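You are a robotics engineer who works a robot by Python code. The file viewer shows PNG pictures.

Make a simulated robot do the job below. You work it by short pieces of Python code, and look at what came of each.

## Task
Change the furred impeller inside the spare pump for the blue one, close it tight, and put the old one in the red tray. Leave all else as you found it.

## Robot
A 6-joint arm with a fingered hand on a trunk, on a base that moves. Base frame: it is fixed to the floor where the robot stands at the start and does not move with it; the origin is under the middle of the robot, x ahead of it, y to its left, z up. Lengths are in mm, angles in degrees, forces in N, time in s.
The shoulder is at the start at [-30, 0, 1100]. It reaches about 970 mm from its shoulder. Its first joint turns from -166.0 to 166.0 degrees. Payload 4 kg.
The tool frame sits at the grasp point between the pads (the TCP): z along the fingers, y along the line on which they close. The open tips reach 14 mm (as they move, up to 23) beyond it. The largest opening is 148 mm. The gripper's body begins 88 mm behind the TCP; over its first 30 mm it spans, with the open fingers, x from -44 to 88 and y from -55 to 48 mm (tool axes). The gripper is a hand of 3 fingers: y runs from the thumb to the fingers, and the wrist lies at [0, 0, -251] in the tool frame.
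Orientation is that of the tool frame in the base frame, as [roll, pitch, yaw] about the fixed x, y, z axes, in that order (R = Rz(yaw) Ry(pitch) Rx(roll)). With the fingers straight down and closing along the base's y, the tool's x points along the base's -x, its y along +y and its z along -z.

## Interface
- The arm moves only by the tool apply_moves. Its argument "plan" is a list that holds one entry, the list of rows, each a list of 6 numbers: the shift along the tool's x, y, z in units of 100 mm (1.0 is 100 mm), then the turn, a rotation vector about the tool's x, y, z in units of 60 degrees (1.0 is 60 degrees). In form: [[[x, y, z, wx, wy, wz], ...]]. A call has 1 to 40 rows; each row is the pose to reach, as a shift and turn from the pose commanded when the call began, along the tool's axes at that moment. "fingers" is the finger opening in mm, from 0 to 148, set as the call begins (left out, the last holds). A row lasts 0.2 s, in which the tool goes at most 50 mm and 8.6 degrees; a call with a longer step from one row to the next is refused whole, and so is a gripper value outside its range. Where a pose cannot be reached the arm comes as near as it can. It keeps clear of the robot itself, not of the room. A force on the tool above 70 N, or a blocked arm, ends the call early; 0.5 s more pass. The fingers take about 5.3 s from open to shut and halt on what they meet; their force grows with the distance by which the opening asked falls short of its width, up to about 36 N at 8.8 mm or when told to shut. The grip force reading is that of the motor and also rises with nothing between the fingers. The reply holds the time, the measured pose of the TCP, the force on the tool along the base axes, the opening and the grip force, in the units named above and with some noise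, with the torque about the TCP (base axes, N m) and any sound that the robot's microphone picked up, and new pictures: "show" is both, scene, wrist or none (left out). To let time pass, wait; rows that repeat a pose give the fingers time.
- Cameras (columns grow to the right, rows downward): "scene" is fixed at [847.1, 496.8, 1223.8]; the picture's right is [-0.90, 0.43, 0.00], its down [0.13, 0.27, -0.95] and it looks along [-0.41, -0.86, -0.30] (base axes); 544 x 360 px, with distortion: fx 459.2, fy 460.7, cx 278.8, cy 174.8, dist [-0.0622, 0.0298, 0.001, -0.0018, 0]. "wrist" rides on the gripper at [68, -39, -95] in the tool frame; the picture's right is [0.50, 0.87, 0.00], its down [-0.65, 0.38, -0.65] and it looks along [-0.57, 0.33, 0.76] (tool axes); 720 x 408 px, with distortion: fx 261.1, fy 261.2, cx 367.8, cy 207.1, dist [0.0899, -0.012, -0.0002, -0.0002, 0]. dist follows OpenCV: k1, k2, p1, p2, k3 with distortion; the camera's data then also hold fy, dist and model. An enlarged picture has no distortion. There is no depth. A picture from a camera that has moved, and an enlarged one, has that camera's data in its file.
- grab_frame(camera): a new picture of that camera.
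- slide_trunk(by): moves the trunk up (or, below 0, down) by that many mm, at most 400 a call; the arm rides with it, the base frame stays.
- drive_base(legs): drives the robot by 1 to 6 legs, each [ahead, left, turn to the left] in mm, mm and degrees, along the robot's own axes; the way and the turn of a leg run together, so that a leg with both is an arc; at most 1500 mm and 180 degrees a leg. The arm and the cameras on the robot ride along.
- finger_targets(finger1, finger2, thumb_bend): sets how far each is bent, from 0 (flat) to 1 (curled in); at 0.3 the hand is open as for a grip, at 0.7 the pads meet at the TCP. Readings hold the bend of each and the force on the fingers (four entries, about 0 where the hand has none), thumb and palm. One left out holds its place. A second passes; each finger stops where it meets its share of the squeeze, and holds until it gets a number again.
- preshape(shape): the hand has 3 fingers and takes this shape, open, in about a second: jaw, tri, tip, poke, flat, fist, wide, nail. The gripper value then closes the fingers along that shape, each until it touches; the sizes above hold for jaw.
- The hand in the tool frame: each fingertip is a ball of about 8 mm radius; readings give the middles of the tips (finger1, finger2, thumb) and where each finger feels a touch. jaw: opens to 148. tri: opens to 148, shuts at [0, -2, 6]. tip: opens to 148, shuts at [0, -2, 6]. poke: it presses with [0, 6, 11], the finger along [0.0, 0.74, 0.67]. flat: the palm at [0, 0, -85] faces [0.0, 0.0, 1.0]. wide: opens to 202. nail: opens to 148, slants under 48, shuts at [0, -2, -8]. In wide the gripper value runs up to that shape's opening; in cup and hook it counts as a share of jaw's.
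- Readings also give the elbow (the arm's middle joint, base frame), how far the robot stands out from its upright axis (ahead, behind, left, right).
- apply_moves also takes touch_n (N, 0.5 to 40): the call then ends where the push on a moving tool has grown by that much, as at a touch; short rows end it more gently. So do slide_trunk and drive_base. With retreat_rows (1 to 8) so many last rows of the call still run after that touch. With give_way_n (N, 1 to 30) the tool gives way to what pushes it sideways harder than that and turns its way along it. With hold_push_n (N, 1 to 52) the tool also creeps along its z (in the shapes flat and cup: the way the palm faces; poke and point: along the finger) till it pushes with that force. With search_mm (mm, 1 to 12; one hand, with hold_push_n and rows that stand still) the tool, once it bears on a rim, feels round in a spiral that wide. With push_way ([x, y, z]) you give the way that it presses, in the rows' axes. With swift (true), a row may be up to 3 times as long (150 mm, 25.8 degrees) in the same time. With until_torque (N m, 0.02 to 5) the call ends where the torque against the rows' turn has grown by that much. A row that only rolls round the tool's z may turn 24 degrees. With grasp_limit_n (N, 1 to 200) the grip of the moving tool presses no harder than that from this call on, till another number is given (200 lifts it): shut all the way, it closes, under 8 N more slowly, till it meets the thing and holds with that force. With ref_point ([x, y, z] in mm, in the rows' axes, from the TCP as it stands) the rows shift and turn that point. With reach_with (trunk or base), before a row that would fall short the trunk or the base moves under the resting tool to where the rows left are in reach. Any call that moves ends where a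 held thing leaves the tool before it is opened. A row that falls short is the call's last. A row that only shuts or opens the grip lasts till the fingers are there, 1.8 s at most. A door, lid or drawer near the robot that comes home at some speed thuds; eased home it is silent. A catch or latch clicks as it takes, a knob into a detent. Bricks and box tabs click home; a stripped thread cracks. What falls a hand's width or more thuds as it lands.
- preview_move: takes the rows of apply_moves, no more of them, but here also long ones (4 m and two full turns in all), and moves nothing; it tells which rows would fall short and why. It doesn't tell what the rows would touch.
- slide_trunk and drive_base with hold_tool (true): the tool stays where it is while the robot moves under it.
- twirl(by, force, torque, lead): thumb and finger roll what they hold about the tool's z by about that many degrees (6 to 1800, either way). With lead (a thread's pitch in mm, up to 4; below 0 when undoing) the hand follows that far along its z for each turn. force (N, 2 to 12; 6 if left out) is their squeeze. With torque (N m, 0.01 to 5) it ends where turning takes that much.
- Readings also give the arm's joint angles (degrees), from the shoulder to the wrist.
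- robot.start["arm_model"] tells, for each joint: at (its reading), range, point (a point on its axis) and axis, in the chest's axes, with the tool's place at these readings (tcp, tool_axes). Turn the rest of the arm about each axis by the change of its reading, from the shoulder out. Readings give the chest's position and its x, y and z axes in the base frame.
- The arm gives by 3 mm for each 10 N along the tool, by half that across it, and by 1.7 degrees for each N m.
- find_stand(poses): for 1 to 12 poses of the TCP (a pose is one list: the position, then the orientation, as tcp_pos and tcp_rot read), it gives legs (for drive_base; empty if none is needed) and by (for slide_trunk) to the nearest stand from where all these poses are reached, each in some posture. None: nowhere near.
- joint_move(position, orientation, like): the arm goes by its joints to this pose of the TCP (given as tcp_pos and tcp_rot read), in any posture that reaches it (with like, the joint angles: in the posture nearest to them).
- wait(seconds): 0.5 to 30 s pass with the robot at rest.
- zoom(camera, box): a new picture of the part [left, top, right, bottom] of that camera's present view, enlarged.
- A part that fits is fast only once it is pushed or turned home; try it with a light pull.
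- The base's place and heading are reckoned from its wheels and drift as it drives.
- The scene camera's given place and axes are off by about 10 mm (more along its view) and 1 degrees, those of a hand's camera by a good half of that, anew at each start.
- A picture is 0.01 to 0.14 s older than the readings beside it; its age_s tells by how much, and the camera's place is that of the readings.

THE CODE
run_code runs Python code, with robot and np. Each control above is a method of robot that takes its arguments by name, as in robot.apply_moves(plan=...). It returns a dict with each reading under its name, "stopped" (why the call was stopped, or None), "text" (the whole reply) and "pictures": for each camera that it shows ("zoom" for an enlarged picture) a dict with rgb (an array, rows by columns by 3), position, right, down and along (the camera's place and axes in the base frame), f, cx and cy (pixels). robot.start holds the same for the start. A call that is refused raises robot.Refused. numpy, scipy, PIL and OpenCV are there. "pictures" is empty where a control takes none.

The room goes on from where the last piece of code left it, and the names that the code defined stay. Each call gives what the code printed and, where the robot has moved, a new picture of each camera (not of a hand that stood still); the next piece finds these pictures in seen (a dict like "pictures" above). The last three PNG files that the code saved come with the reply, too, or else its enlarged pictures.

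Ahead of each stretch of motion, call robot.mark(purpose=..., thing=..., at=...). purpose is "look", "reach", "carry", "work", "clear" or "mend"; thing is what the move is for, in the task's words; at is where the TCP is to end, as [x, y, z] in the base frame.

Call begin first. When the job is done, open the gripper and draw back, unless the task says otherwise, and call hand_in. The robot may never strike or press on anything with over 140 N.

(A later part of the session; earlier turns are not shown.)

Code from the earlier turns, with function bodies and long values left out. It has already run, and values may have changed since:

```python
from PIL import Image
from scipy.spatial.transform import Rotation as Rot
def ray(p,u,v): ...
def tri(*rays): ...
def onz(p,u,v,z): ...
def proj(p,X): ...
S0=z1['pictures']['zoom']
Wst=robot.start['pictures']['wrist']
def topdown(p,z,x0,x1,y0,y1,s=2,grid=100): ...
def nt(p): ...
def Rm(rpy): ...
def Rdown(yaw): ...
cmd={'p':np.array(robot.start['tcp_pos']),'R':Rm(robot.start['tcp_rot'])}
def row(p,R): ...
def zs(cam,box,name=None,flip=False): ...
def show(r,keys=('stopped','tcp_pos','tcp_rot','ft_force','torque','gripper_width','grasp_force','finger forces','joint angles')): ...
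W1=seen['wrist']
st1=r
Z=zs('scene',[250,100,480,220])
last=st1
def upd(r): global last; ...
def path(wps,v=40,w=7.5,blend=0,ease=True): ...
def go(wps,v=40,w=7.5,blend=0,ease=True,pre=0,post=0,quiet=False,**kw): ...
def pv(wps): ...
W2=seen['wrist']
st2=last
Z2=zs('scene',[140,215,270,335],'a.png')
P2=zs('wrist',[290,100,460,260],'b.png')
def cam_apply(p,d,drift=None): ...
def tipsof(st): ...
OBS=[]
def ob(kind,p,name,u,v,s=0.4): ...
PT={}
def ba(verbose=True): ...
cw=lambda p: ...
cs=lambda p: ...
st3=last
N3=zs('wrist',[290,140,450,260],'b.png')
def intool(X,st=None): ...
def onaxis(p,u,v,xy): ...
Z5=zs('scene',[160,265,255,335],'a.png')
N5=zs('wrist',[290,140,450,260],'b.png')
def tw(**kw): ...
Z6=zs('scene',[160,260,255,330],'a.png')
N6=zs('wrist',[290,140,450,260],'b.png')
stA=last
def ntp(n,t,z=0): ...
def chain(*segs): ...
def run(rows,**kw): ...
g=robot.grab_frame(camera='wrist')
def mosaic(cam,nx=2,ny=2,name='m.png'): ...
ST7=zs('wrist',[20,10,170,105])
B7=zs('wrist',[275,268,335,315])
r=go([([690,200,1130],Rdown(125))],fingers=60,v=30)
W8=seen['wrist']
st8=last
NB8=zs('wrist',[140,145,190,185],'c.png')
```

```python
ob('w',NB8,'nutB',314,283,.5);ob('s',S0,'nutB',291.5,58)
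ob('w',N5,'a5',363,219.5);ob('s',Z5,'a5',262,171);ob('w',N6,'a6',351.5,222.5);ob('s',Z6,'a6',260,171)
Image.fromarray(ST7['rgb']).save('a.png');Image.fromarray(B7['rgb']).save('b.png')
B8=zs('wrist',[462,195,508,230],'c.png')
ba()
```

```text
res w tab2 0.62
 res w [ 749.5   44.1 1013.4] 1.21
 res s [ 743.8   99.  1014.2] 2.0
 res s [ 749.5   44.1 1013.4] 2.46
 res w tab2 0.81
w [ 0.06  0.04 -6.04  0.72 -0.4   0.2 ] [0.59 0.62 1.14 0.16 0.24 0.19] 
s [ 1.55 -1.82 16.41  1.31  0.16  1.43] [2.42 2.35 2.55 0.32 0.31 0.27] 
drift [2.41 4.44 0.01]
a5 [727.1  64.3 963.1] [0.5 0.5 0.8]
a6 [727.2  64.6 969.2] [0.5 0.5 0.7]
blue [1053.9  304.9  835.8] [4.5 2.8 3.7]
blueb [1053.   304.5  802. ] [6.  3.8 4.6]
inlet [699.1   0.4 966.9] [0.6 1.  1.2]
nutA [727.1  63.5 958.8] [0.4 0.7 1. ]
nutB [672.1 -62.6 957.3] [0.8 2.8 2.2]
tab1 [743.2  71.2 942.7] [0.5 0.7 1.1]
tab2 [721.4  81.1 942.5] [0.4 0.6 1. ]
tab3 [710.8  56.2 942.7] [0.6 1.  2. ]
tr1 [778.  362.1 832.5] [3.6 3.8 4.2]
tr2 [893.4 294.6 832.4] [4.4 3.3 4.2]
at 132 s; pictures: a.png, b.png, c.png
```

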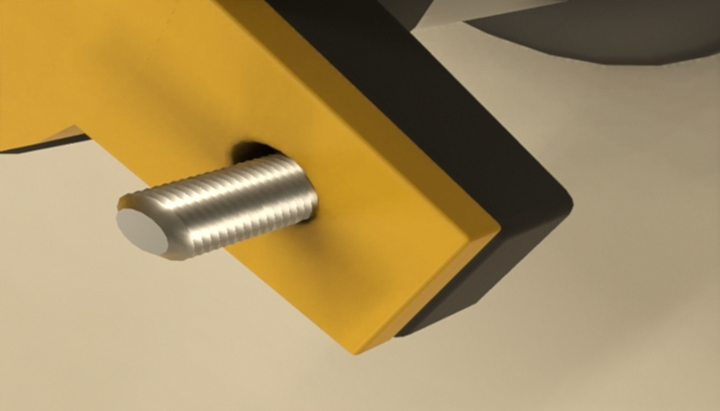

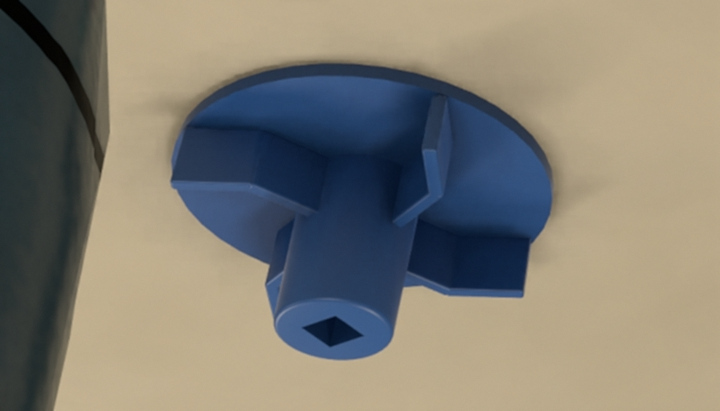

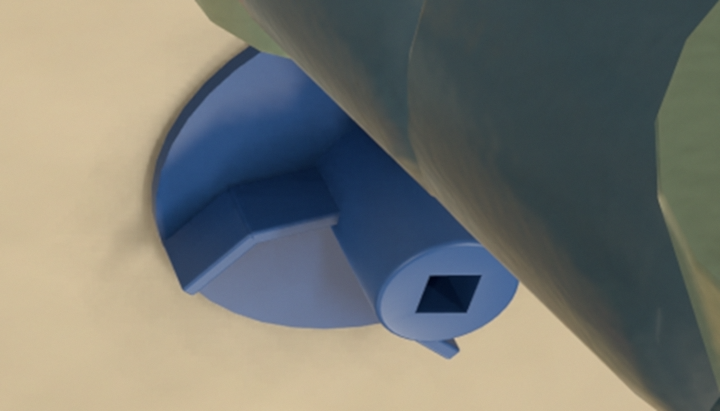

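```python
ob('w',B7,'blue',333,331,.8);ob('w',B8,'blue',448,294,.8);ob('w',ST7,'nutA',142,231,.5)
robot.mark(purpose='reach',thing='far nut of the pump cover',at=[672,-62,960])
r=go([([674,-45,1050],Rdown(45)),([672,-62,1025],Rdown(37)),([672,-62,992],Rdown(37))],fingers=42,v=32,blend=0.8,grasp_limit_n=7)
Z9=zs('scene',[175,205,260,275],'a.png');N9=zs('wrist',[290,120,450,250],'b.png');st9=last;print(last['fingertips'])
```

```text
{'stopped': None, 'tcp_pos': [671.9, -59.7, 990.2], 'tcp_rot': [-179.8, -0.2, 36.7], 'ft_force': [-0.9, -0.4, 0.4], 'torque': [0.0, -0.02, 0.0], 'gripper_width': 42.3, 'grasp_force': 0.0, 'finger forces': [0.0, 0.0, 0.1, 0.0, 0.0, 0.0], 'joint angles': [60.3, 45.5, 0.0, 58.0, 8.2, 72.5, -9.4]}
[[24.4, 14.7, 5.0], [-25.1, 15.3, 6.5], [-0.2, -29.3, 5.7]]
at 136 s; pictures: scene, wrist, a.png, b.png
```

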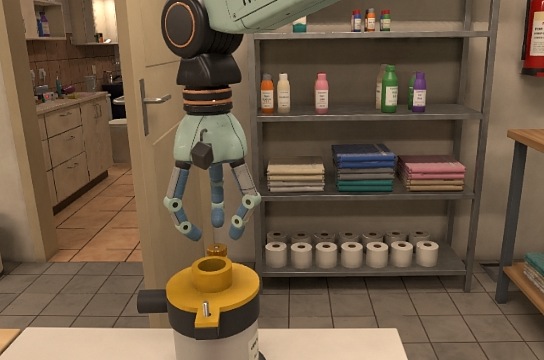

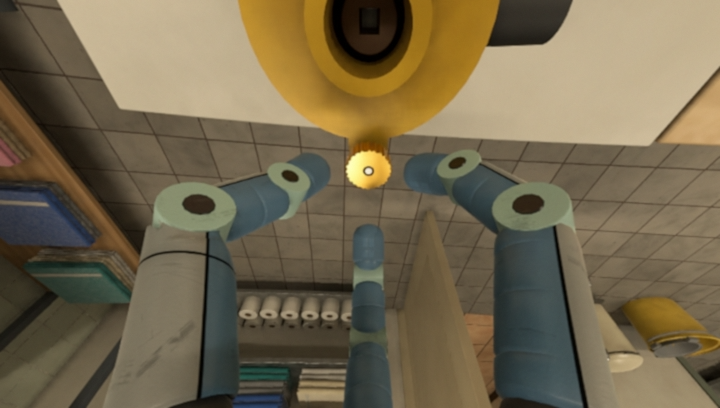

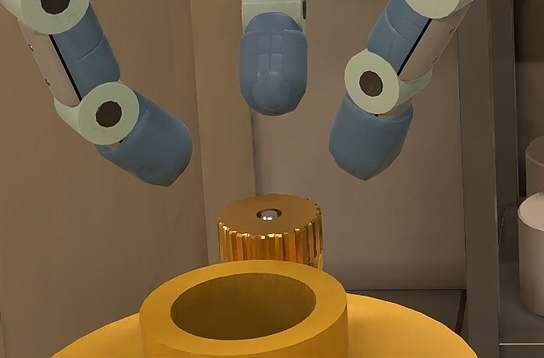

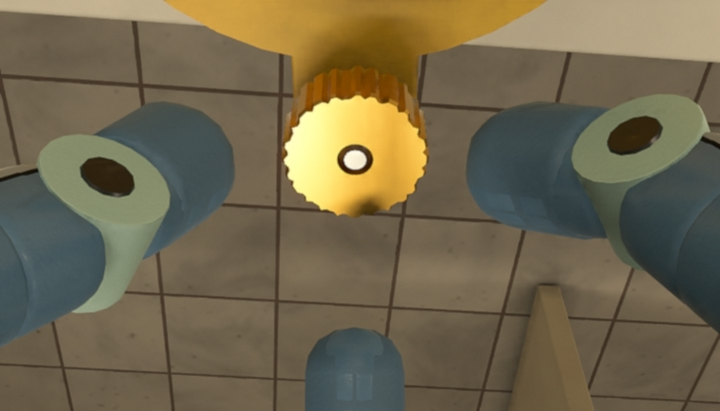

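```python
ob('w',N9,'nutB',355,159.5);ob('s',Z9,'nutB',269.5,214)
t=tipsof(st9)
ob('s',Z9,t[0],162,155,1.5);ob('s',Z9,t[1],272,85,1.5);ob('s',Z9,t[2],360,148,1.5)
ba()
H9=zs('wrist',[330,0,410,62],'a.png')
print(N9['position'],np.array(last['tcp_pos'])+cmd['R']@[68,-39,-95])
```

```text
res w tab2 0.64
 res w [ 749.5   44.1 1013.4] 1.48
 res s [ 743.8   99.  1014.2] 1.83
 res s [ 749.5   44.1 1013.4] 2.37
 res w tab2 0.84
w [ 0.01  0.11 -6.67  0.67 -0.37  0.21] [0.41 0.53 0.75 0.11 0.14 0.14] 
s [ 0.87 -0.39 15.51  1.54  0.25  1.42] [1.74 1.8  2.29 0.22 0.19 0.25] 
drift [1.43 3.55 0.01]
a5 [727.   64.3 963.5] [0.5 0.5 0.7]
a6 [727.1  64.5 969.5] [0.5 0.5 0.7]
blue [1053.9  305.5  836. ] [2.8 1.7 2.3]
blueb [1052.7  304.8  803. ] [5.6 3.4 4.2]
inlet [698.9   0.4 967.5] [0.5 0.9 0.8]
nutA [727.   63.7 959.3] [0.4 0.5 0.8]
nutB [671.9 -61.5 958.8] [0.5 0.9 1. ]
tab1 [743.1  71.4 943.2] [0.4 0.6 0.9]
tab2 [721.4  81.3 942.9] [0.4 0.5 0.9]
tab3 [710.8  56.2 943. ] [0.6 1.  1.9]
tr1 [777.6 362.3 833.4] [3.3 3.7 4. ]
tr2 [893.1 294.8 833.3] [4.1 3.1 3.9]
[ 703.5   10.  1086.2] [ 703.    11.7 1085.6]
at 136 s; pictures: a.png
```

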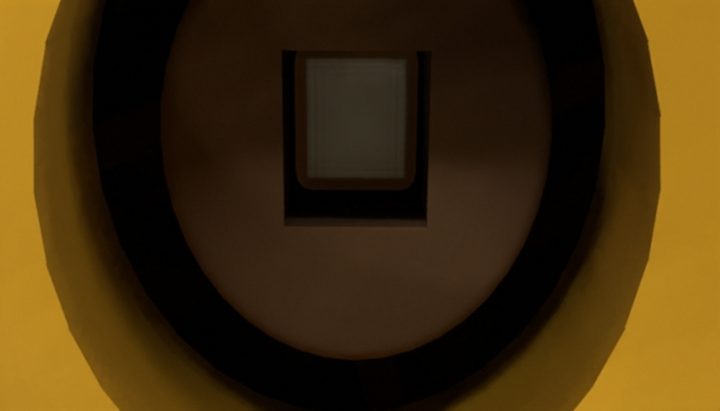

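```python
np.set_printoptions(precision=2,suppress=True)
for i in range(4):
    g=robot.grab_frame(camera='wrist');p=g['pictures']['wrist'];print(p['position'],np.round(p['along'],4).tolist(),np.round(p['right'],4).tolist())
print(list(g))
for st,p in ((robot.start,Wst),(st1,W1),(st2,W2),(st3,N3),(stA,N6),(st8,W8),(st9,N9)):
    R=Rm(st['tcp_rot']);print(R.T@(p['position']-np.array(st['tcp_pos'])),np.round(R.T@p['along'],4).tolist(),np.round(R.T@p['right'],4).tolist())
```

```text
[ 703.5   10.  1086.2] [-0.2583, -0.5956, -0.7607] [0.9183, -0.3958, -0.0019]
[ 703.5   10.  1086.2] [-0.2583, -0.5956, -0.7607] [0.9183, -0.3958, -0.0019]
[ 703.5   10.  1086.2] [-0.2583, -0.5956, -0.7607] [0.9183, -0.3958, -0.0019]
[ 703.5   10.  1086.2] [-0.2583, -0.5956, -0.7607] [0.9183, -0.3958, -0.0019]
['stopped', 'text', 'taken', 'pictures']
[ 68.53 -38.42 -94.8 ] [-0.565, 0.328, 0.7571] [0.5016, 0.8651, -0.0005]
[ 68.37 -38.44 -94.6 ] [-0.5669, 0.3264, 0.7563] [0.5006, 0.8658, 0.0017]
[ 66.44 -38.12 -92.77] [-0.5654, 0.3303, 0.7557] [0.5029, 0.8643, -0.0013]
[ 68.02 -38.27 -94.44] [-0.5667, 0.3283, 0.7557] [0.5015, 0.8652, 0.0003]
[ 67.45 -38.44 -94.99] [-0.5663, 0.3299, 0.7554] [0.5015, 0.8651, -0.0019]
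[ 67.08 -37.62 -94.23] [-0.5645, 0.3273, 0.7578] [0.5019, 0.8649, 0.0003]
[ 67.33 -37.33 -95.64] [-0.5657, 0.3258, 0.7576] [0.4997, 0.8661, 0.0006]
at 136 s; pictures: none, as the robot has not moved
```

```python
COFF=np.array([68.0,-38.6,-94.8])
al=np.array([-0.566,0.3277,0.7565]);al/=np.linalg.norm(al);ri=np.array([0.501,0.8655,0]);ri-=al*(ri@al);ri/=np.linalg.norm(ri)
ACT=np.stack([ri,np.cross(al,ri),al],1)
def pose_of(p):
    q=cam_apply(p,np.zeros(6));R=np.stack([q['right'],q['down'],q['along']],1)@ACT.T
    return q['position']-R@COFF,R
def sync(pr=True):
    p=robot.grab_frame(camera='wrist')['pictures']['wrist']
    cmd['p'],cmd['R']=pose_of(p)
    if pr: print('settled',cmd['p'],Rot.from_matrix(cmd['R']).as_euler('xyz',degrees=True))
    return p
def intool(X): return cmd['R'].T@(np.array(X)-cmd['p'])
OBS[:]=[o for o in OBS if isinstance(o[2],str)]
def tipsof(st,p):
    P,R=pose_of(p);return P+np.array(st['fingertips'])@R.T
t=tipsof(st2,W2)
ob('w',P2,t[0],499,177,1.2);ob('w',P2,t[1],342.5,364,0.8);ob('w',P2,t[2],181,173,1.2)
ob('s',Z2,t[0],246,177,1.2);ob('s',Z2,t[1],178,112,1.2);ob('s',Z2,t[2],345,101,1.2)
t=tipsof(st1,W1);ob('s',Z,t[0],452,196,1.2);ob('s',Z,t[1],75,262,1.2)
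t=tipsof(st9,N9);ob('s',Z9,t[0],162,155,1.2);ob('s',Z9,t[1],272,85,1.2);ob('s',Z9,t[2],360,148,1.2)
ba();sync();
def run(rows,**kw):
    r=upd(robot.apply_moves(plan=[rows],**kw))
    skip=('elbow','trunk travel','robot x','stands out','chest','shape','bend')
    print(' | '.join(l for l in r['text'].split('\n') if not l.startswith(skip)))
    sync();return r
def go(wps,v=35,w=7.5,blend=0,ease=True,pre=0,post=0,**kw):
    rows=path(wps,v,w,blend,ease)
    return run([[0.]*6]*pre+rows+[rows[-1]]*post,**kw)
r=go([([PT['nutB'][0],PT['nutB'][1],960.5],Rdown(37))],v=10,touch_n=5)
Z10=zs('scene',[175,205,260,275],'a.png');N10=zs('wrist',[290,140,450,260],'b.png')
```

```text
res w tab2 0.61
 res w tab2 0.79
 res w [ 750.54   42.79 1011.48] 1.75
 res s [ 744.69   97.69 1012.26] 1.49
 res s [ 750.54   42.79 1011.48] 1.84
 res s [ 699.15   64.09 1012.29] 1.73
 res s [700.37 -58.12 985.94] 2.38
 res s [654.38 -37.47 985.35] 1.61
w [ 0.08  0.1  -6.61  0.67 -0.37  0.16] [0.41 0.53 0.74 0.11 0.14 0.14] 
s [ 0.    2.21 13.19  1.87  0.31  1.25] [1.72 1.74 2.28 0.21 0.19 0.24] 
drift [1.85 3.   0.02]
a5 [727.27  64.45 963.14] [0.46 0.48 0.65]
a6 [727.33  64.71 969.23] [0.46 0.48 0.64]
blue [1053.69  305.58  836.05] [2.76 1.7  2.25]
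blueb [1052.93  305.12  802.8 ] [5.62 3.4  4.17]
inlet [699.11   0.34 967.59] [0.47 0.88 0.8 ]
nutA [727.23  63.57 959.  ] [0.36 0.49 0.73]
nutB [672.11 -61.15 959.52] [0.46 0.89 0.94]
tab1 [743.38  71.27 942.66] [0.43 0.6  0.89]
tab2 [721.54  81.17 942.48] [0.37 0.5  0.87]
tab3 [710.84  56.3  943.1 ] [0.58 0.95 1.88]
tr1 [777.76 362.5  833.07] [3.31 3.69 3.96]
tr2 [893.27 295.01 833.02] [4.12 3.12 3.85]
settled [672.01 -60.91 990.9 ] [-179.72   -0.26   36.62]
time_s: 137.4 | tcp_pos: [672.8, -60.1, 959.5] | tcp_rot: [-180.0, 0.3, 37.1] | ft_force: [0.1, -0.4, -0.3] | torque: [0.01, -0.01, 0.02] | gripper_width: 42.3 | grasp_force: 0.0 | finger forces: [0.0, 0.0, 0.0, 0.0, 0.0, 0.0] | fingertips: [[24.4, 14.7, 5.0], [-25.1, 15.3, 6.5], [-0.2, -29.3, 5.7]] | joint angles: [59.7, 46.8, 0.0, 60.6, 7.9, 68.4, -9.7] | joints allow a turn about the tool's z of: [180.0, -160.0]
settled [672.02 -60.35 961.18] [-179.9     0.21   37.06]
at 137 s; pictures: scene, wrist, a.png, b.png
```

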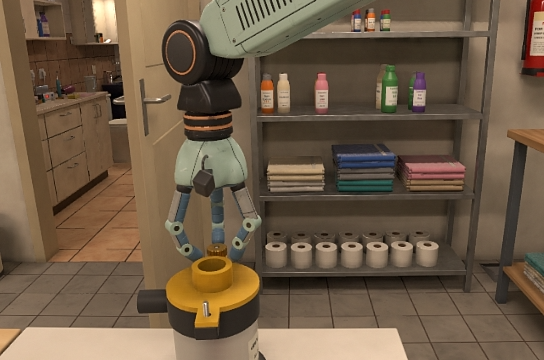

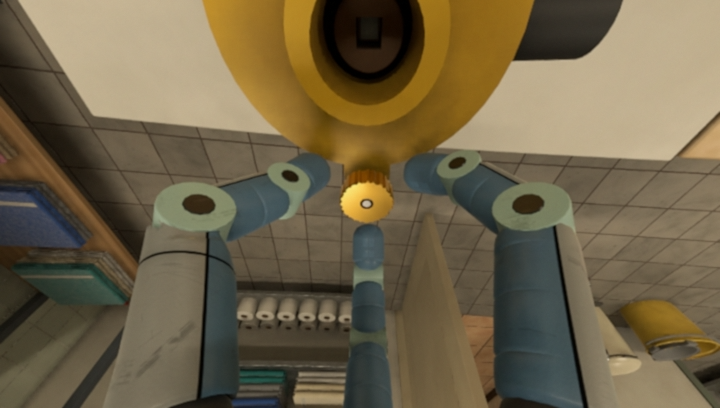

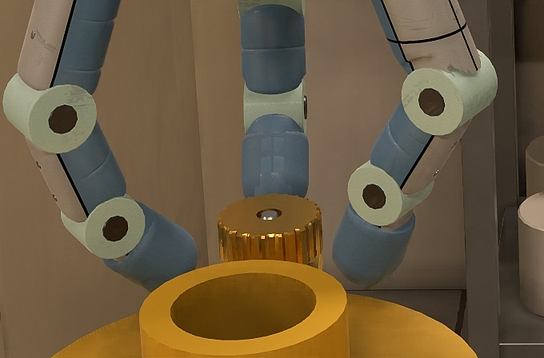

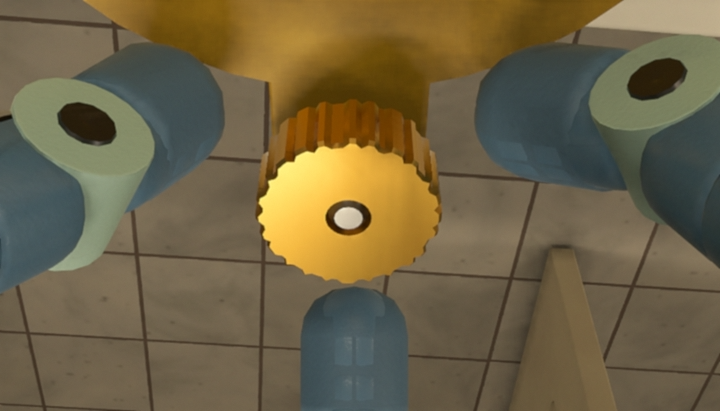

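```python
ob('w',N10,'nutB',348.5,217.5)
H10=zs('wrist',[325,0,415,75])
robot.mark(purpose='work',thing='far nut of the pump cover',at=[672,-61,968])
r=tw(by=-1980,force=7,lead=-1.0);sync()
Z11=zs('scene',[175,205,260,275],'a.png');N11=zs('wrist',[290,140,450,260],'b.png');Image.fromarray(H10['rgb']).save('c.png')
```

```text
Traceback (most recent call last):
  File "code31", line 4, in <module>
    r=tw(by=-1980,force=7,lead=-1.0);sync()
  File "code20", line 2, in tw
    r=upd(robot.twirl(**kw))
          ~~~~~~~~~~~^^^^^^
Refused: -1980 is not a number from -1800 to 1800
at 137 s; pictures: 143_zoom.png
```

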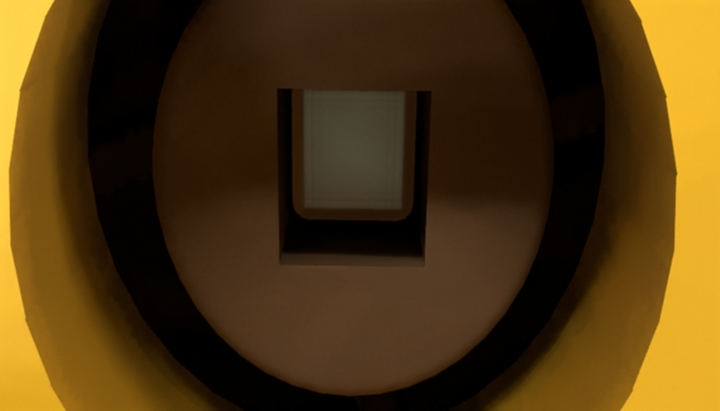

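```python
r=tw(by=-1800,force=7,lead=-1.0);sync()
Z11=zs('scene',[175,205,260,275],'a.png');N11=zs('wrist',[290,140,450,260],'b.png')
```

```text
stopped: None time_s: 201.9 | tcp_pos: [671.4, -60.2, 962.3] | tcp_rot: [-179.7, 0.0, 177.3] | ft_force: [0.3, 0.8, 0.1] | mean force: [0.07, 0.1, -0.03] | torque: [0.02, -0.03, 0.05] | gripper_width: 28.9 | grasp_force: 0.0 | finger forces: [0.1, 0.1, 0.0, 0.1, 0.1, 0.1] | fingertips: [[20.3, 10.9, 5.6], [-19.9, 12.0, 6.1], [0.4, -23.2, 6.2]] | fingers rolled: -1040.0 | strokes: 7
settled [672.73 -60.49 961.82] [-179.68   -0.06  177.29]
at 202 s; pictures: scene, wrist, a.png, b.png
```

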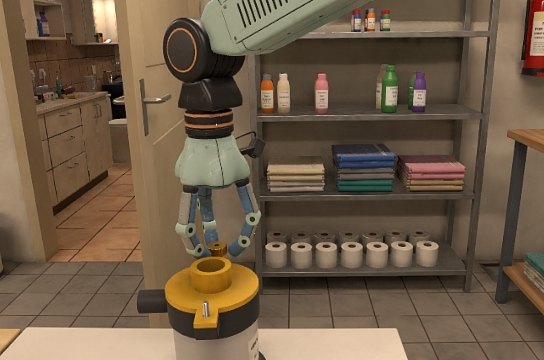

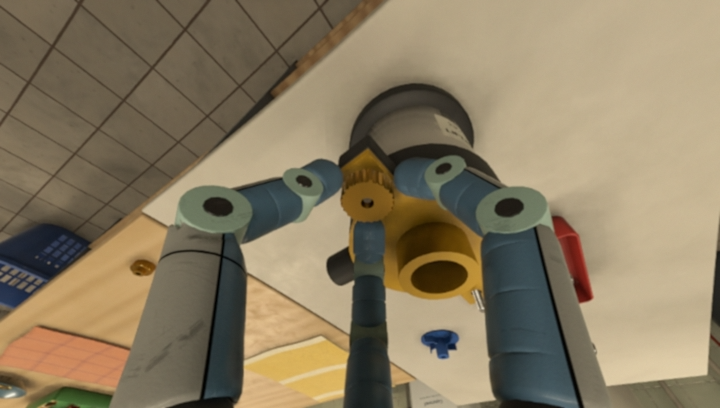

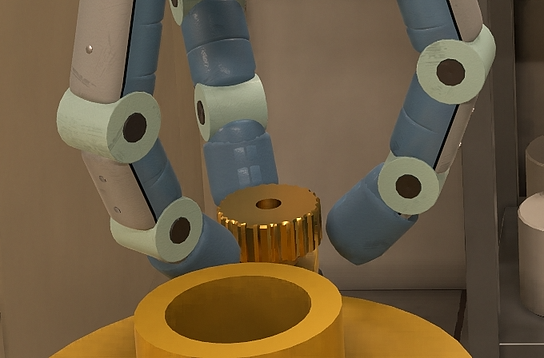

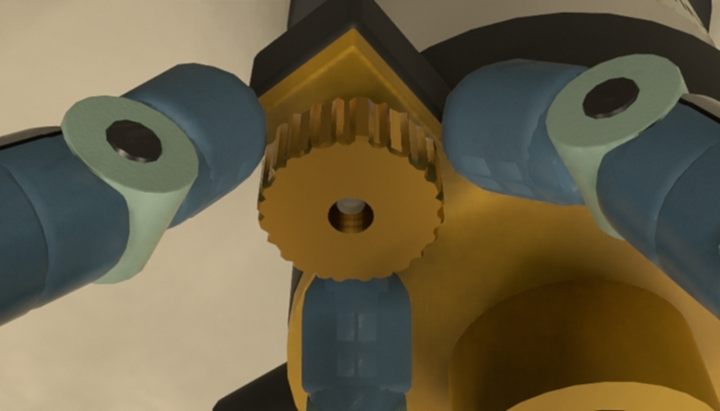

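```python
L11=zs('wrist',[125,255,160,280],'c.png');B11=zs('wrist',[412,322,468,362])
r=tw(by=-1080,force=6,lead=-1.0);sync()
Z12=zs('scene',[175,205,260,275],'a.png');N12=zs('wrist',[290,140,450,260],'b.png')
```

```text
stopped: it has come off its thread and is still held time_s: 238.2 | tcp_pos: [671.0, -60.2, 968.4] | tcp_rot: [179.8, -0.1, 177.7] | ft_force: [0.0, 0.1, -0.1] | torque: [-0.01, -0.01, 0.0] | gripper_width: 23.3 | grasp_force: 5.7 | finger forces: [4.8, 5.1, 0.0, 0.1, 5.0, 0.1] | fingertips: [[16.9, 10.3, 5.9], [-16.1, 9.8, 5.6], [-0.4, -17.8, 5.6]] | touch: [[12.7, 4.9, 5.1], [-11.9, 6.0, 5.1], [0.8, -12.0, 6.0]] | fingers rolled: -540.0 | strokes: 4 | stopped: it has come off its thread and is still held
settled [673.68 -60.75 967.54] [179.78  -0.01 177.74]
at 238 s; pictures: scene, wrist, c.png, a.png, b.png
```

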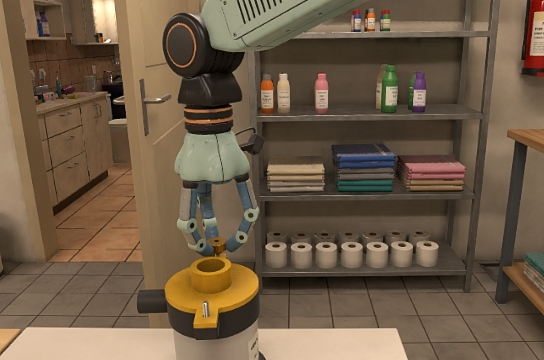

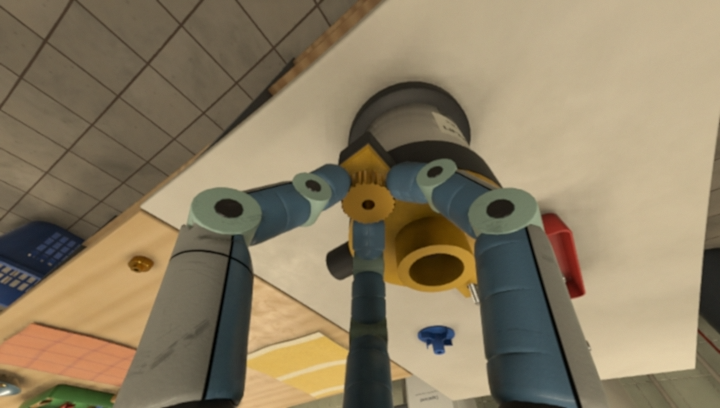

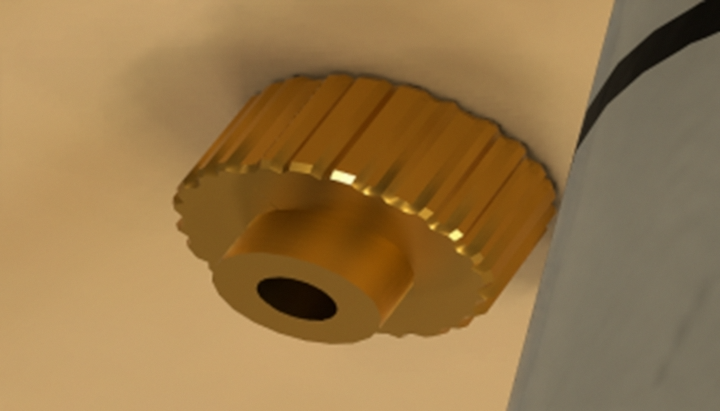

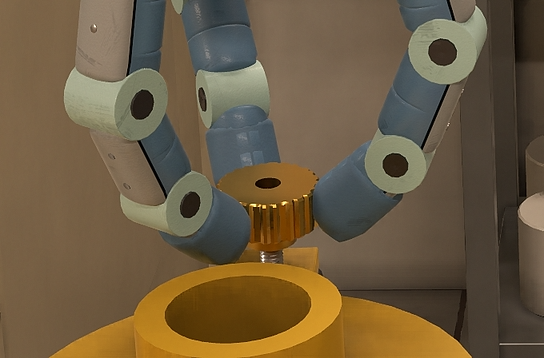

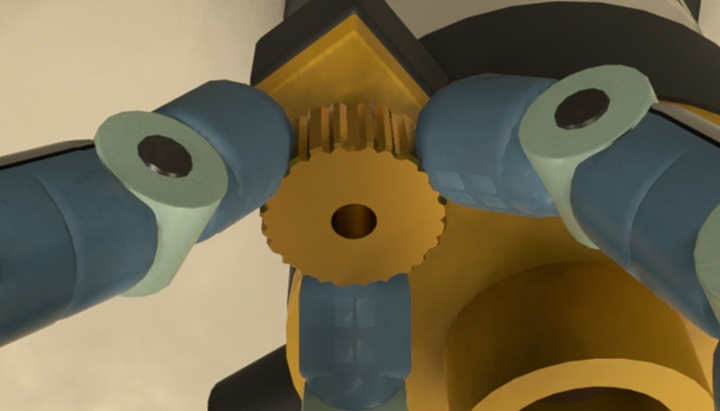

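```python
stB=last;poseB=(cmd['p'].copy(),cmd['R'].copy())
robot.mark(purpose='carry',thing='far nut of the pump cover',at=[653,284,817])
r=go([(cmd['p']+[0,0,4],None)],v=1,ease=False,grasp_limit_n=6)
Z13=zs('scene',[175,205,260,275],'a.png');N13=zs('wrist',[290,140,450,260],'b.png')
```

```text
time_s: 239.4 | tcp_pos: [670.7, -59.8, 973.2] | tcp_rot: [179.8, -0.1, 177.7] | ft_force: [0.0, -0.3, -0.8] | torque: [0.01, -0.02, -0.02] | gripper_width: 23.3 | grasp_force: 5.5 | finger forces: [4.8, 5.1, 0.1, 0.1, 5.2, 0.0] | fingertips: [[16.4, 9.8, 6.0], [-16.1, 9.8, 5.6], [-0.4, -17.8, 5.6]] | touch: [[12.3, 4.5, 5.2], [-12.1, 4.1, 5.2], [0.6, -13.1, 6.7]] | joint angles: [60.1, 46.1, 0.0, 59.8, 8.3, 70.0, -150.7] | joints allow a turn about the tool's z of: [320.0, -20.0]
settled [672.1  -61.03 971.37] [179.81   0.03 177.8 ]
at 239 s; pictures: scene, wrist, a.png, b.png
```

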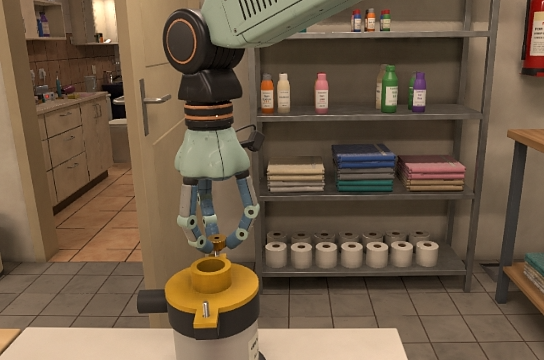

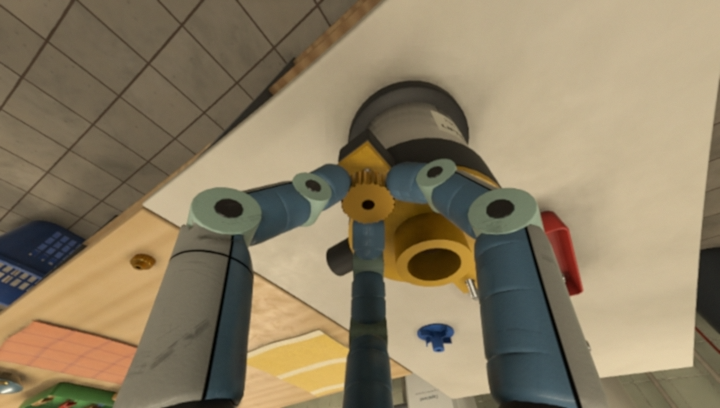

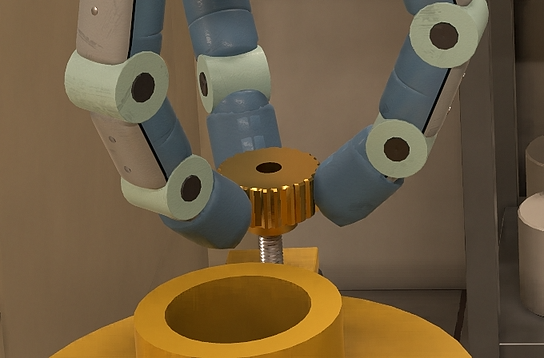

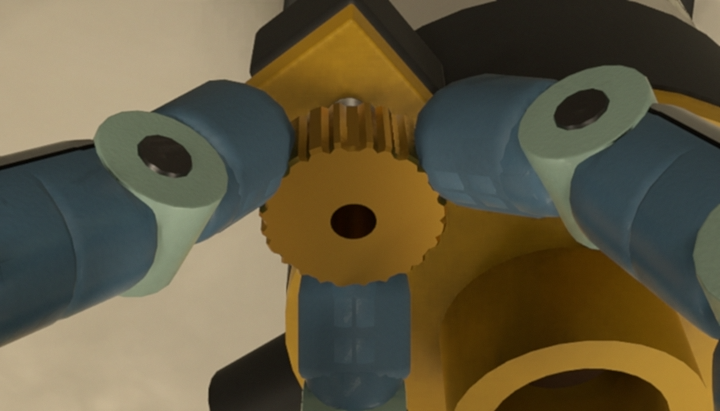

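```python
def fuse(pp,Rp,r,w):
    p=robot.grab_frame(camera='wrist')['pictures']['wrist'];pc,Rc=pose_of(p)
    pm=(pc+np.array(r['tcp_pos']))/2;Rme=Rot.from_matrix([Rc,Rm(r['tcp_rot'])]).mean().as_matrix()
    if pp is None or np.linalg.norm(pp-pm)>4: w=1;pp=pm;Rp=Rme
    cmd['p']=pp*(1-w)+pm*w;cmd['R']=Rot.from_matrix([Rp,Rme]).mean(weights=[1-w+1e-6,w]).as_matrix()
    print('est',cmd['p'],Rot.from_matrix(cmd['R']).as_euler('xyz',degrees=True),'cam',pc)
def run(rows,**kw):
    rw=rows[-1];pp=cmd['p']+cmd['R']@np.array(rw[:3])*100;Rp=cmd['R']@Rot.from_rotvec(np.array(rw[3:])*60,degrees=True).as_matrix()
    r=upd(robot.apply_moves(plan=[rows],**kw))
    skip=('elbow','trunk travel','robot x','stands out','chest','shape','bend')
    print(' | '.join(l for l in r['text'].split('\n') if not l.startswith(skip)))
    if r['stopped'] or 'hold_push_n' in kw or 'give_way_n' in kw: pp=None
    fuse(pp,Rp,r,0.4);return r
spotB=ntp(105,95,817)
robot.mark(purpose='carry',thing='far nut of the pump cover',at=list(spotB))
p=cmd['p'].copy()
rows=chain(([(p+[0,0,6],None)],dict(v=2,ease=False)),([(p+[0,0,30],None),([spotB[0]+8,spotB[1]-8,1000],Rdown(177)),([spotB[0],spotB[1],900],Rdown(177)),([spotB[0],spotB[1],830],Rdown(177))],dict(v=20,blend=1.0)))
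print(len(rows));r=run(rows,grasp_limit_n=6)
N14=zs('wrist',[290,140,450,260],'b.png')
```

```text
23
time_s: 244.4 | tcp_pos: [566.3, 60.4, 828.9] | tcp_rot: [180.0, -0.1, 177.3] | ft_force: [-0.5, 0.3, -0.3] | torque: [-0.02, -0.01, 0.01] | gripper_width: 22.8 | grasp_force: 5.4 | finger forces: [5.0, 5.0, 0.0, 0.1, 5.4, 0.1] | fingertips: [[17.2, 8.7, 5.1], [-15.6, 9.0, 4.6], [0.2, -18.1, 6.1]] | touch: [[12.4, 5.0, 5.2], [-11.6, 5.2, 4.7], [0.1, -13.9, 5.7]] | joint angles: [61.3, 37.5, 0.0, 106.2, 14.2, 33.0, -160.5] | joints allow a turn about the tool's z of: [330.0, -10.0]
est [566.78  59.33 829.85] [179.97  -0.06 177.1 ] cam [567.54  59.34 830.35]
at 244 s; pictures: scene, wrist, b.png
```

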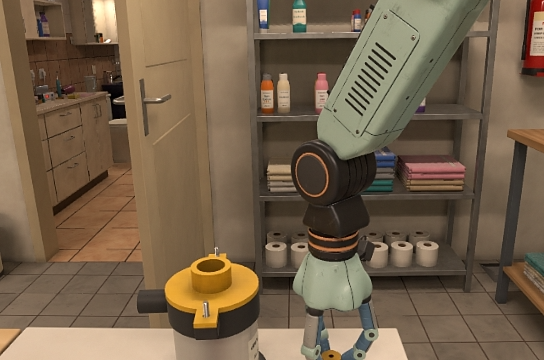

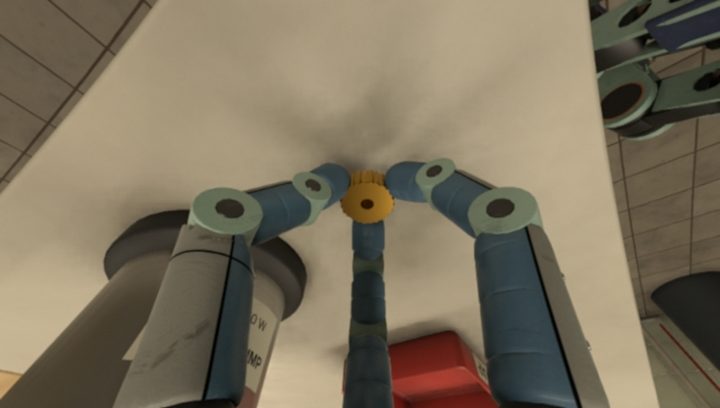

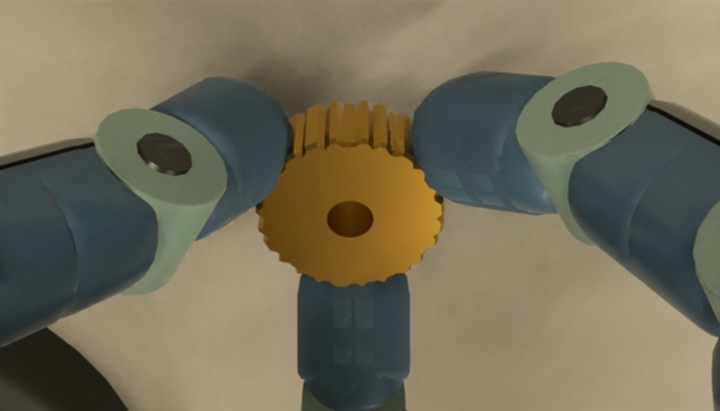

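```python
r=go([(cmd['p']+[0,0,-24],None)],v=2,ease=False,touch_n=2,grasp_limit_n=6)
N15=zs('wrist',[290,140,450,260],'b.png');Z15=zs('scene',[130,235,275,335],'a.png')
```

```text
time_s: 246.7 | tcp_pos: [565.3, 61.7, 816.2] | tcp_rot: [180.0, -0.1, 177.3] | ft_force: [-0.3, 0.3, 0.5] | torque: [0.01, -0.03, 0.0] | gripper_width: 23.4 | grasp_force: 5.8 | finger forces: [5.2, 5.3, 0.0, 0.0, 5.7, 0.1] | fingertips: [[16.0, 10.1, 4.5], [-17.4, 9.1, 6.2], [-0.1, -18.1, 6.2]] | touch: [[11.6, 5.4, 5.5], [-11.8, 5.0, 5.0], [0.0, -13.3, 6.2]] | joint angles: [61.2, 39.2, 0.0, 106.1, 14.8, 31.5, -161.1] | joints allow a turn about the tool's z of: [330.0, -10.0] | stopped in row 9: the force on the tool changed by as much as was asked; the commanded pose now lies on the row's line, as far along as the tool got
est [566.49  60.37 816.11] [179.91  -0.09 177.25] cam [567.69  59.03 816.03]
at 247 s; pictures: scene, wrist, b.png, a.png
```

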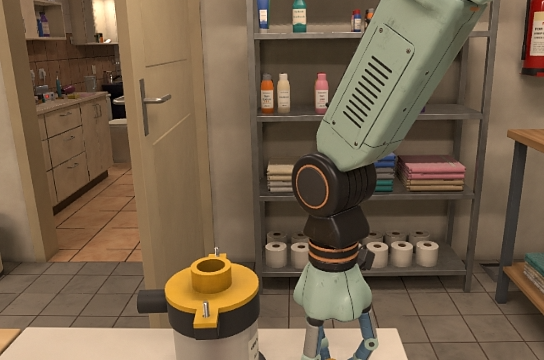

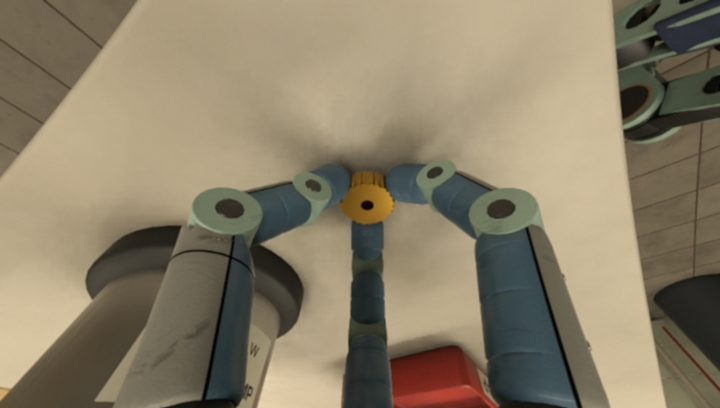

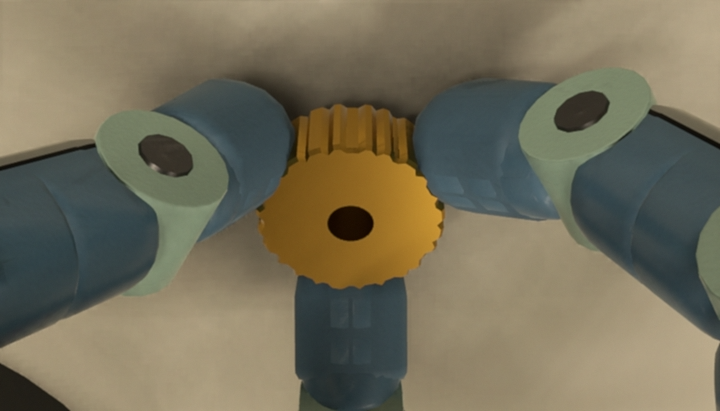

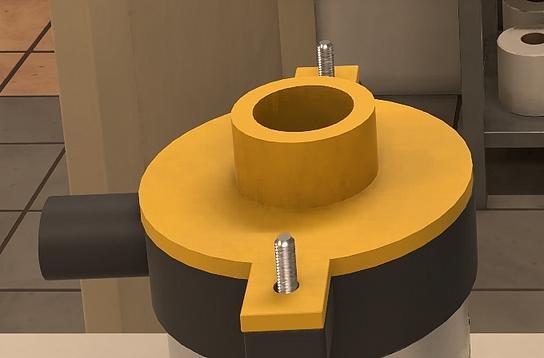

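```python
poseBtab=(cmd['p'].copy(),cmd['R'].copy())
lid0=onz(cs(Z15),303.5,108,PT['inlet'][2]);print('inlet now',lid0,'was',onz(cs(S0),277.5,103,PT['inlet'][2]),PT['inlet'])
print('studs',onz(cs(Z15),285,238,959),onz(cs(S0),261,201.5,959),onz(cs(Z15),325,43,959),onz(cs(S0),291.5,58,959))
lid0=PT['inlet']+lid0-onz(cs(S0),277.5,103,PT['inlet'][2])
robot.mark(purpose='clear',thing='far nut of the pump cover',at=list(cmd['p']+[0,0,40]))
r=go([(cmd['p']+[0,0,40],None)],v=15,pre=4,fingers=42)
N16=zs('wrist',[290,100,450,220],'b.png')
```

```text
inlet now [700.61   2.44 967.59] was [699.09  -0.11 967.59] [699.11   0.34 967.59]
studs [726.97  64.35 959.  ] [727.28  63.56 959.  ] [671.76 -61.95 959.  ] [672.01 -61.93 959.  ]
time_s: 249.6 | tcp_pos: [566.0, 60.4, 857.2] | tcp_rot: [180.0, -0.1, 177.3] | ft_force: [-0.2, -0.5, 0.2] | torque: [0.03, 0.03, 0.02] | gripper_width: 43.1 | grasp_force: 0.2 | finger forces: [0.0, 0.0, 0.1, 0.1, 0.1, 0.0] | fingertips: [[24.7, 14.5, 5.1], [-25.4, 13.9, 5.9], [-0.4, -28.8, 6.6]] | joint angles: [61.8, 34.5, 0.0, 106.1, 13.2, 36.0, -159.7] | joints allow a turn about the tool's z of: [330.0, -10.0]
est [566.46  60.24 856.51] [179.93  -0.1  177.25] cam [566.79  59.68 857.  ]
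at 250 s; pictures: scene, wrist, b.png
```

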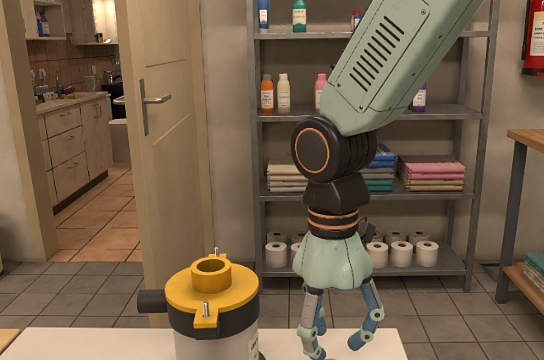

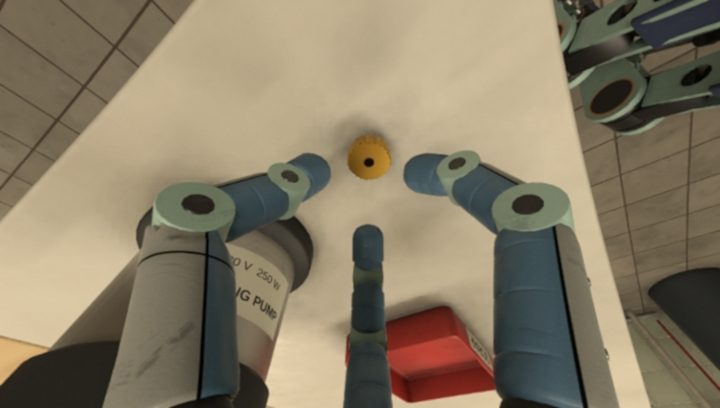

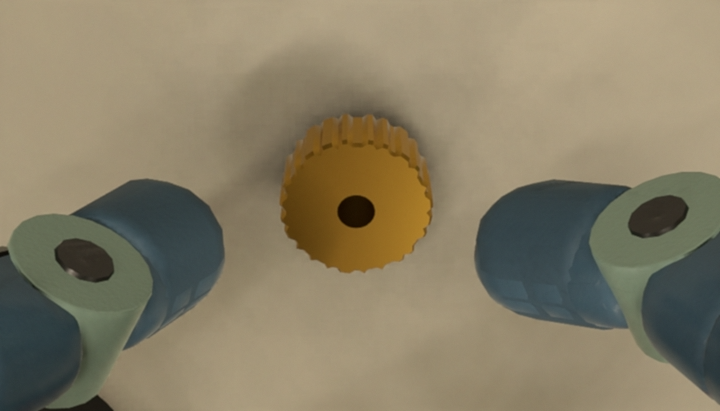

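```python
K16=zs('wrist',[540,0,720,150]);W16=seen['wrist']
robot.mark(purpose='reach',thing='pump cover',at=[700.5,2,961])
rows=chain(([([570,58,995],Rdown(135)),([700.5,2,1008],Rdown(72)),([700.5,2,988],Rdown(67))],dict(v=30,blend=1.2)))
r=run(rows,fingers=68)
r=go([([700.5,2,961],Rdown(67))],v=10,touch_n=4)
Z17=zs('scene',[130,225,275,335],'a.png');N17=zs('wrist',[220,0,520,300],'b.png');Image.fromarray(K16['rgb']).save('c.png')
```

```text
time_s: 253.5 | tcp_pos: [700.5, 2.2, 988.1] | tcp_rot: [179.9, -0.2, 67.1] | ft_force: [-0.8, 0.1, -0.9] | torque: [-0.01, -0.01, 0.03] | gripper_width: 68.4 | grasp_force: 0.1 | finger forces: [0.1, 0.1, 0.1, 0.2, 0.0, 0.0] | fingertips: [[36.1, 22.1, 5.1], [-36.2, 20.8, 6.6], [0.3, -42.0, 6.2]] | joint angles: [55.0, 38.2, 0.0, 70.9, 8.1, 66.2, -35.1] | joints allow a turn about the tool's z of: [200.0, -130.0]
est [700.46   1.94 987.92] [179.96  -0.1   66.98] cam [700.32   1.5  987.5 ]
time_s: 255.0 | tcp_pos: [700.2, 1.2, 961.1] | tcp_rot: [179.9, -0.2, 67.1] | ft_force: [0.5, 0.4, 0.0] | torque: [0.02, -0.01, 0.02] | gripper_width: 68.4 | grasp_force: 0.1 | finger forces: [0.1, 0.1, 0.0, 0.0, 0.0, 0.0] | fingertips: [[36.1, 22.1, 5.1], [-36.2, 20.8, 6.6], [0.3, -42.0, 6.2]] | joint angles: [54.8, 39.8, 0.0, 72.5, 8.3, 62.9, -35.5] | joints allow a turn about the tool's z of: [200.0, -130.0]
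est [700.41   1.66 961.  ] [179.97  -0.1   67.01] cam [700.35   1.12 960.89]
at 255 s; pictures: scene, wrist, a.png, b.png, c.png
```

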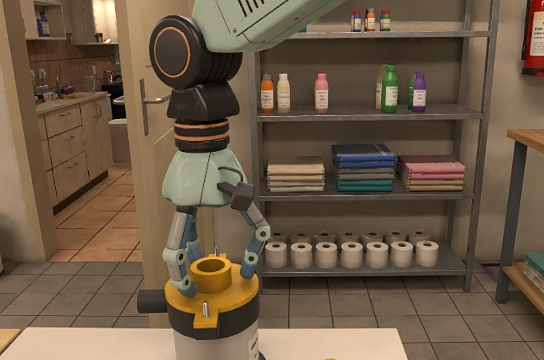

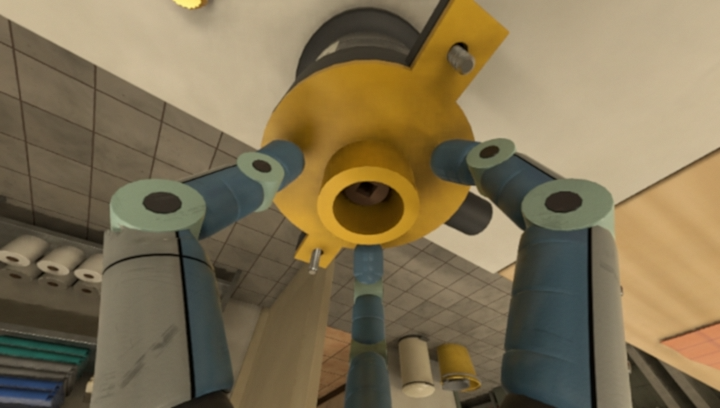

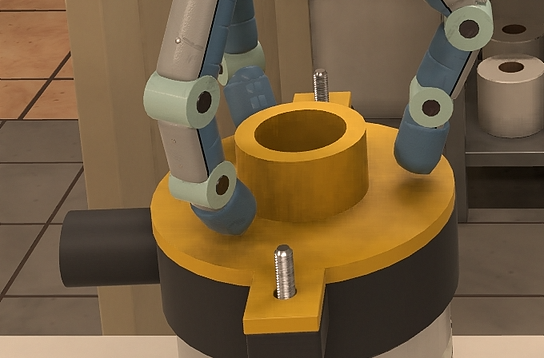

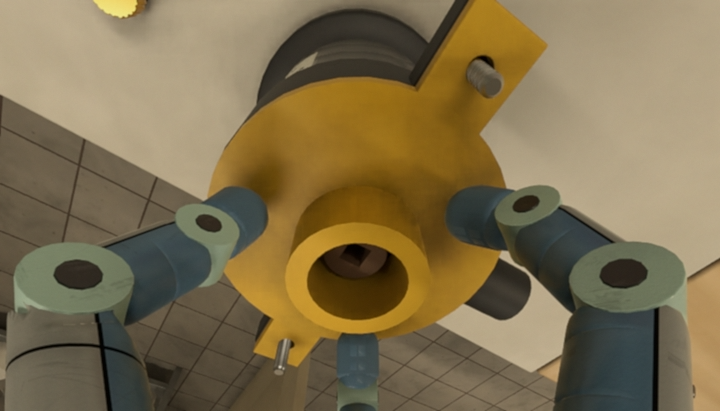

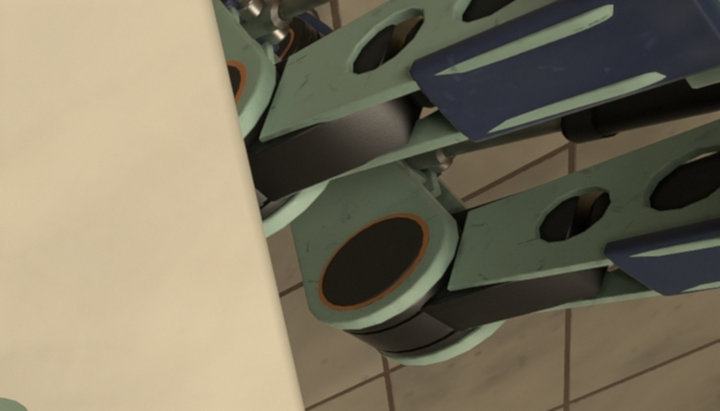

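```python
r=run([[0.]*6]*2,fingers=0,grasp_limit_n=10)
poseLid=(cmd['p'].copy(),cmd['R'].copy())
Z18=zs('scene',[130,225,275,335],'a.png');N18=zs('wrist',[220,0,520,300],'b.png');SA18=zs('wrist',[420,20,510,100]);SB18=zs('wrist',[285,235,345,285])
```

```text
time_s: 257.0 | tcp_pos: [699.7, 1.2, 961.2] | tcp_rot: [-180.0, -0.3, 67.2] | ft_force: [-1.5, 0.0, 0.4] | mean force: [-0.56, -0.14, 0.18] | torque: [-0.02, 0.02, 0.01] | gripper_width: 43.1 | grasp_force: 9.7 | finger forces: [8.4, 7.6, 0.0, 0.0, 10.1, 0.0] | fingertips: [[26.7, 16.7, 6.3], [-25.8, 13.9, 6.2], [-0.3, -28.9, 5.7]] | touch: [[22.3, 12.8, 5.8], [-19.3, 12.0, 5.9], [0.7, -23.9, 5.2]] | joint angles: [54.8, 39.8, 0.0, 72.5, 8.3, 63.0, -35.5] | joints allow a turn about the tool's z of: [200.0, -130.0]
est [700.16   1.47 961.05] [179.98  -0.18  67.05] cam [699.86   1.18 961.04]
at 257 s; pictures: scene, wrist, a.png, b.png
```

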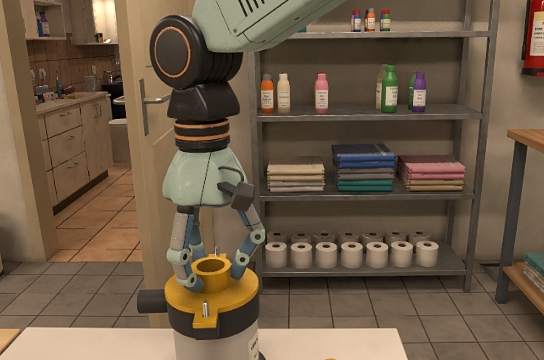

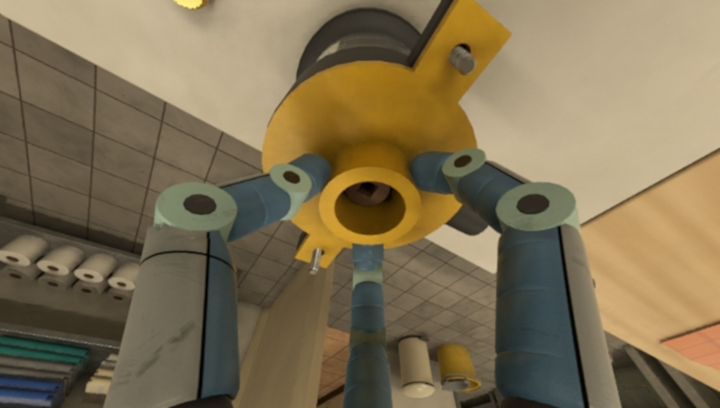

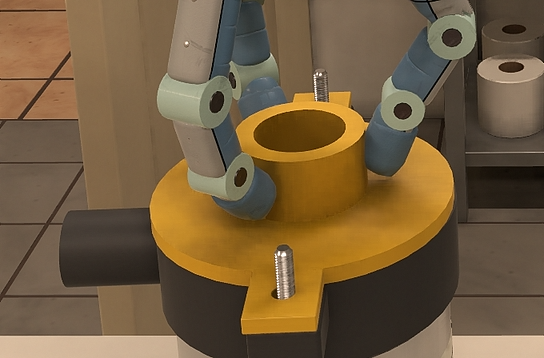

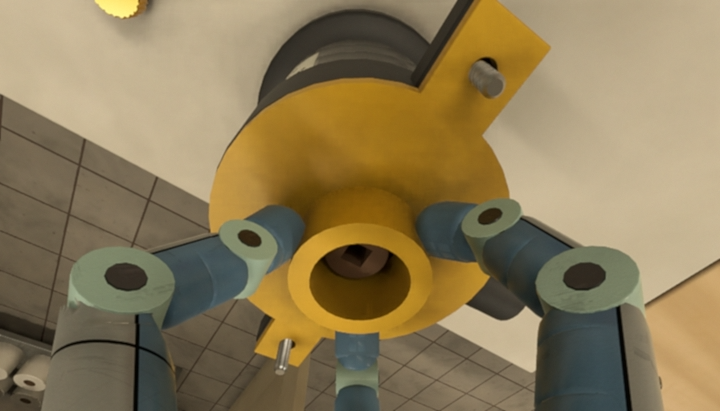

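```python
spotL=ntp(100,222,826)
robot.mark(purpose='carry',thing='pump cover',at=list(spotL))
p=cmd['p'].copy()
r=go([(p+[-0.7,-0.6,4],None),(p+[-0.7,-0.6,32],None)],v=3,ease=False,touch_n=10,grasp_limit_n=10)
Z19=zs('scene',[130,215,275,335],'a.png');N19=zs('wrist',[220,0,520,300],'b.png')
```

```text
time_s: 259.7 | tcp_pos: [698.7, 1.8, 994.6] | tcp_rot: [179.9, -0.2, 67.1] | ft_force: [1.0, -1.3, -1.8] | torque: [0.02, -0.02, 0.0] | gripper_width: 43.1 | grasp_force: 9.8 | finger forces: [9.0, 7.8, 0.1, 0.0, 9.0, 0.0] | fingertips: [[26.7, 16.7, 6.3], [-24.5, 14.2, 4.7], [-0.3, -28.9, 5.7]] | touch: [[22.4, 13.1, 5.9], [-19.2, 11.9, 5.9], [0.8, -23.6, 6.1]] | joint angles: [55.3, 37.9, 0.0, 70.4, 8.1, 66.9, -35.3] | joints allow a turn about the tool's z of: [200.0, -130.0]
est [699.21   0.72 993.65] [179.95  -0.19  67.04] cam [699.    -0.83 994.53]
at 260 s; pictures: scene, wrist, a.png, b.png
```

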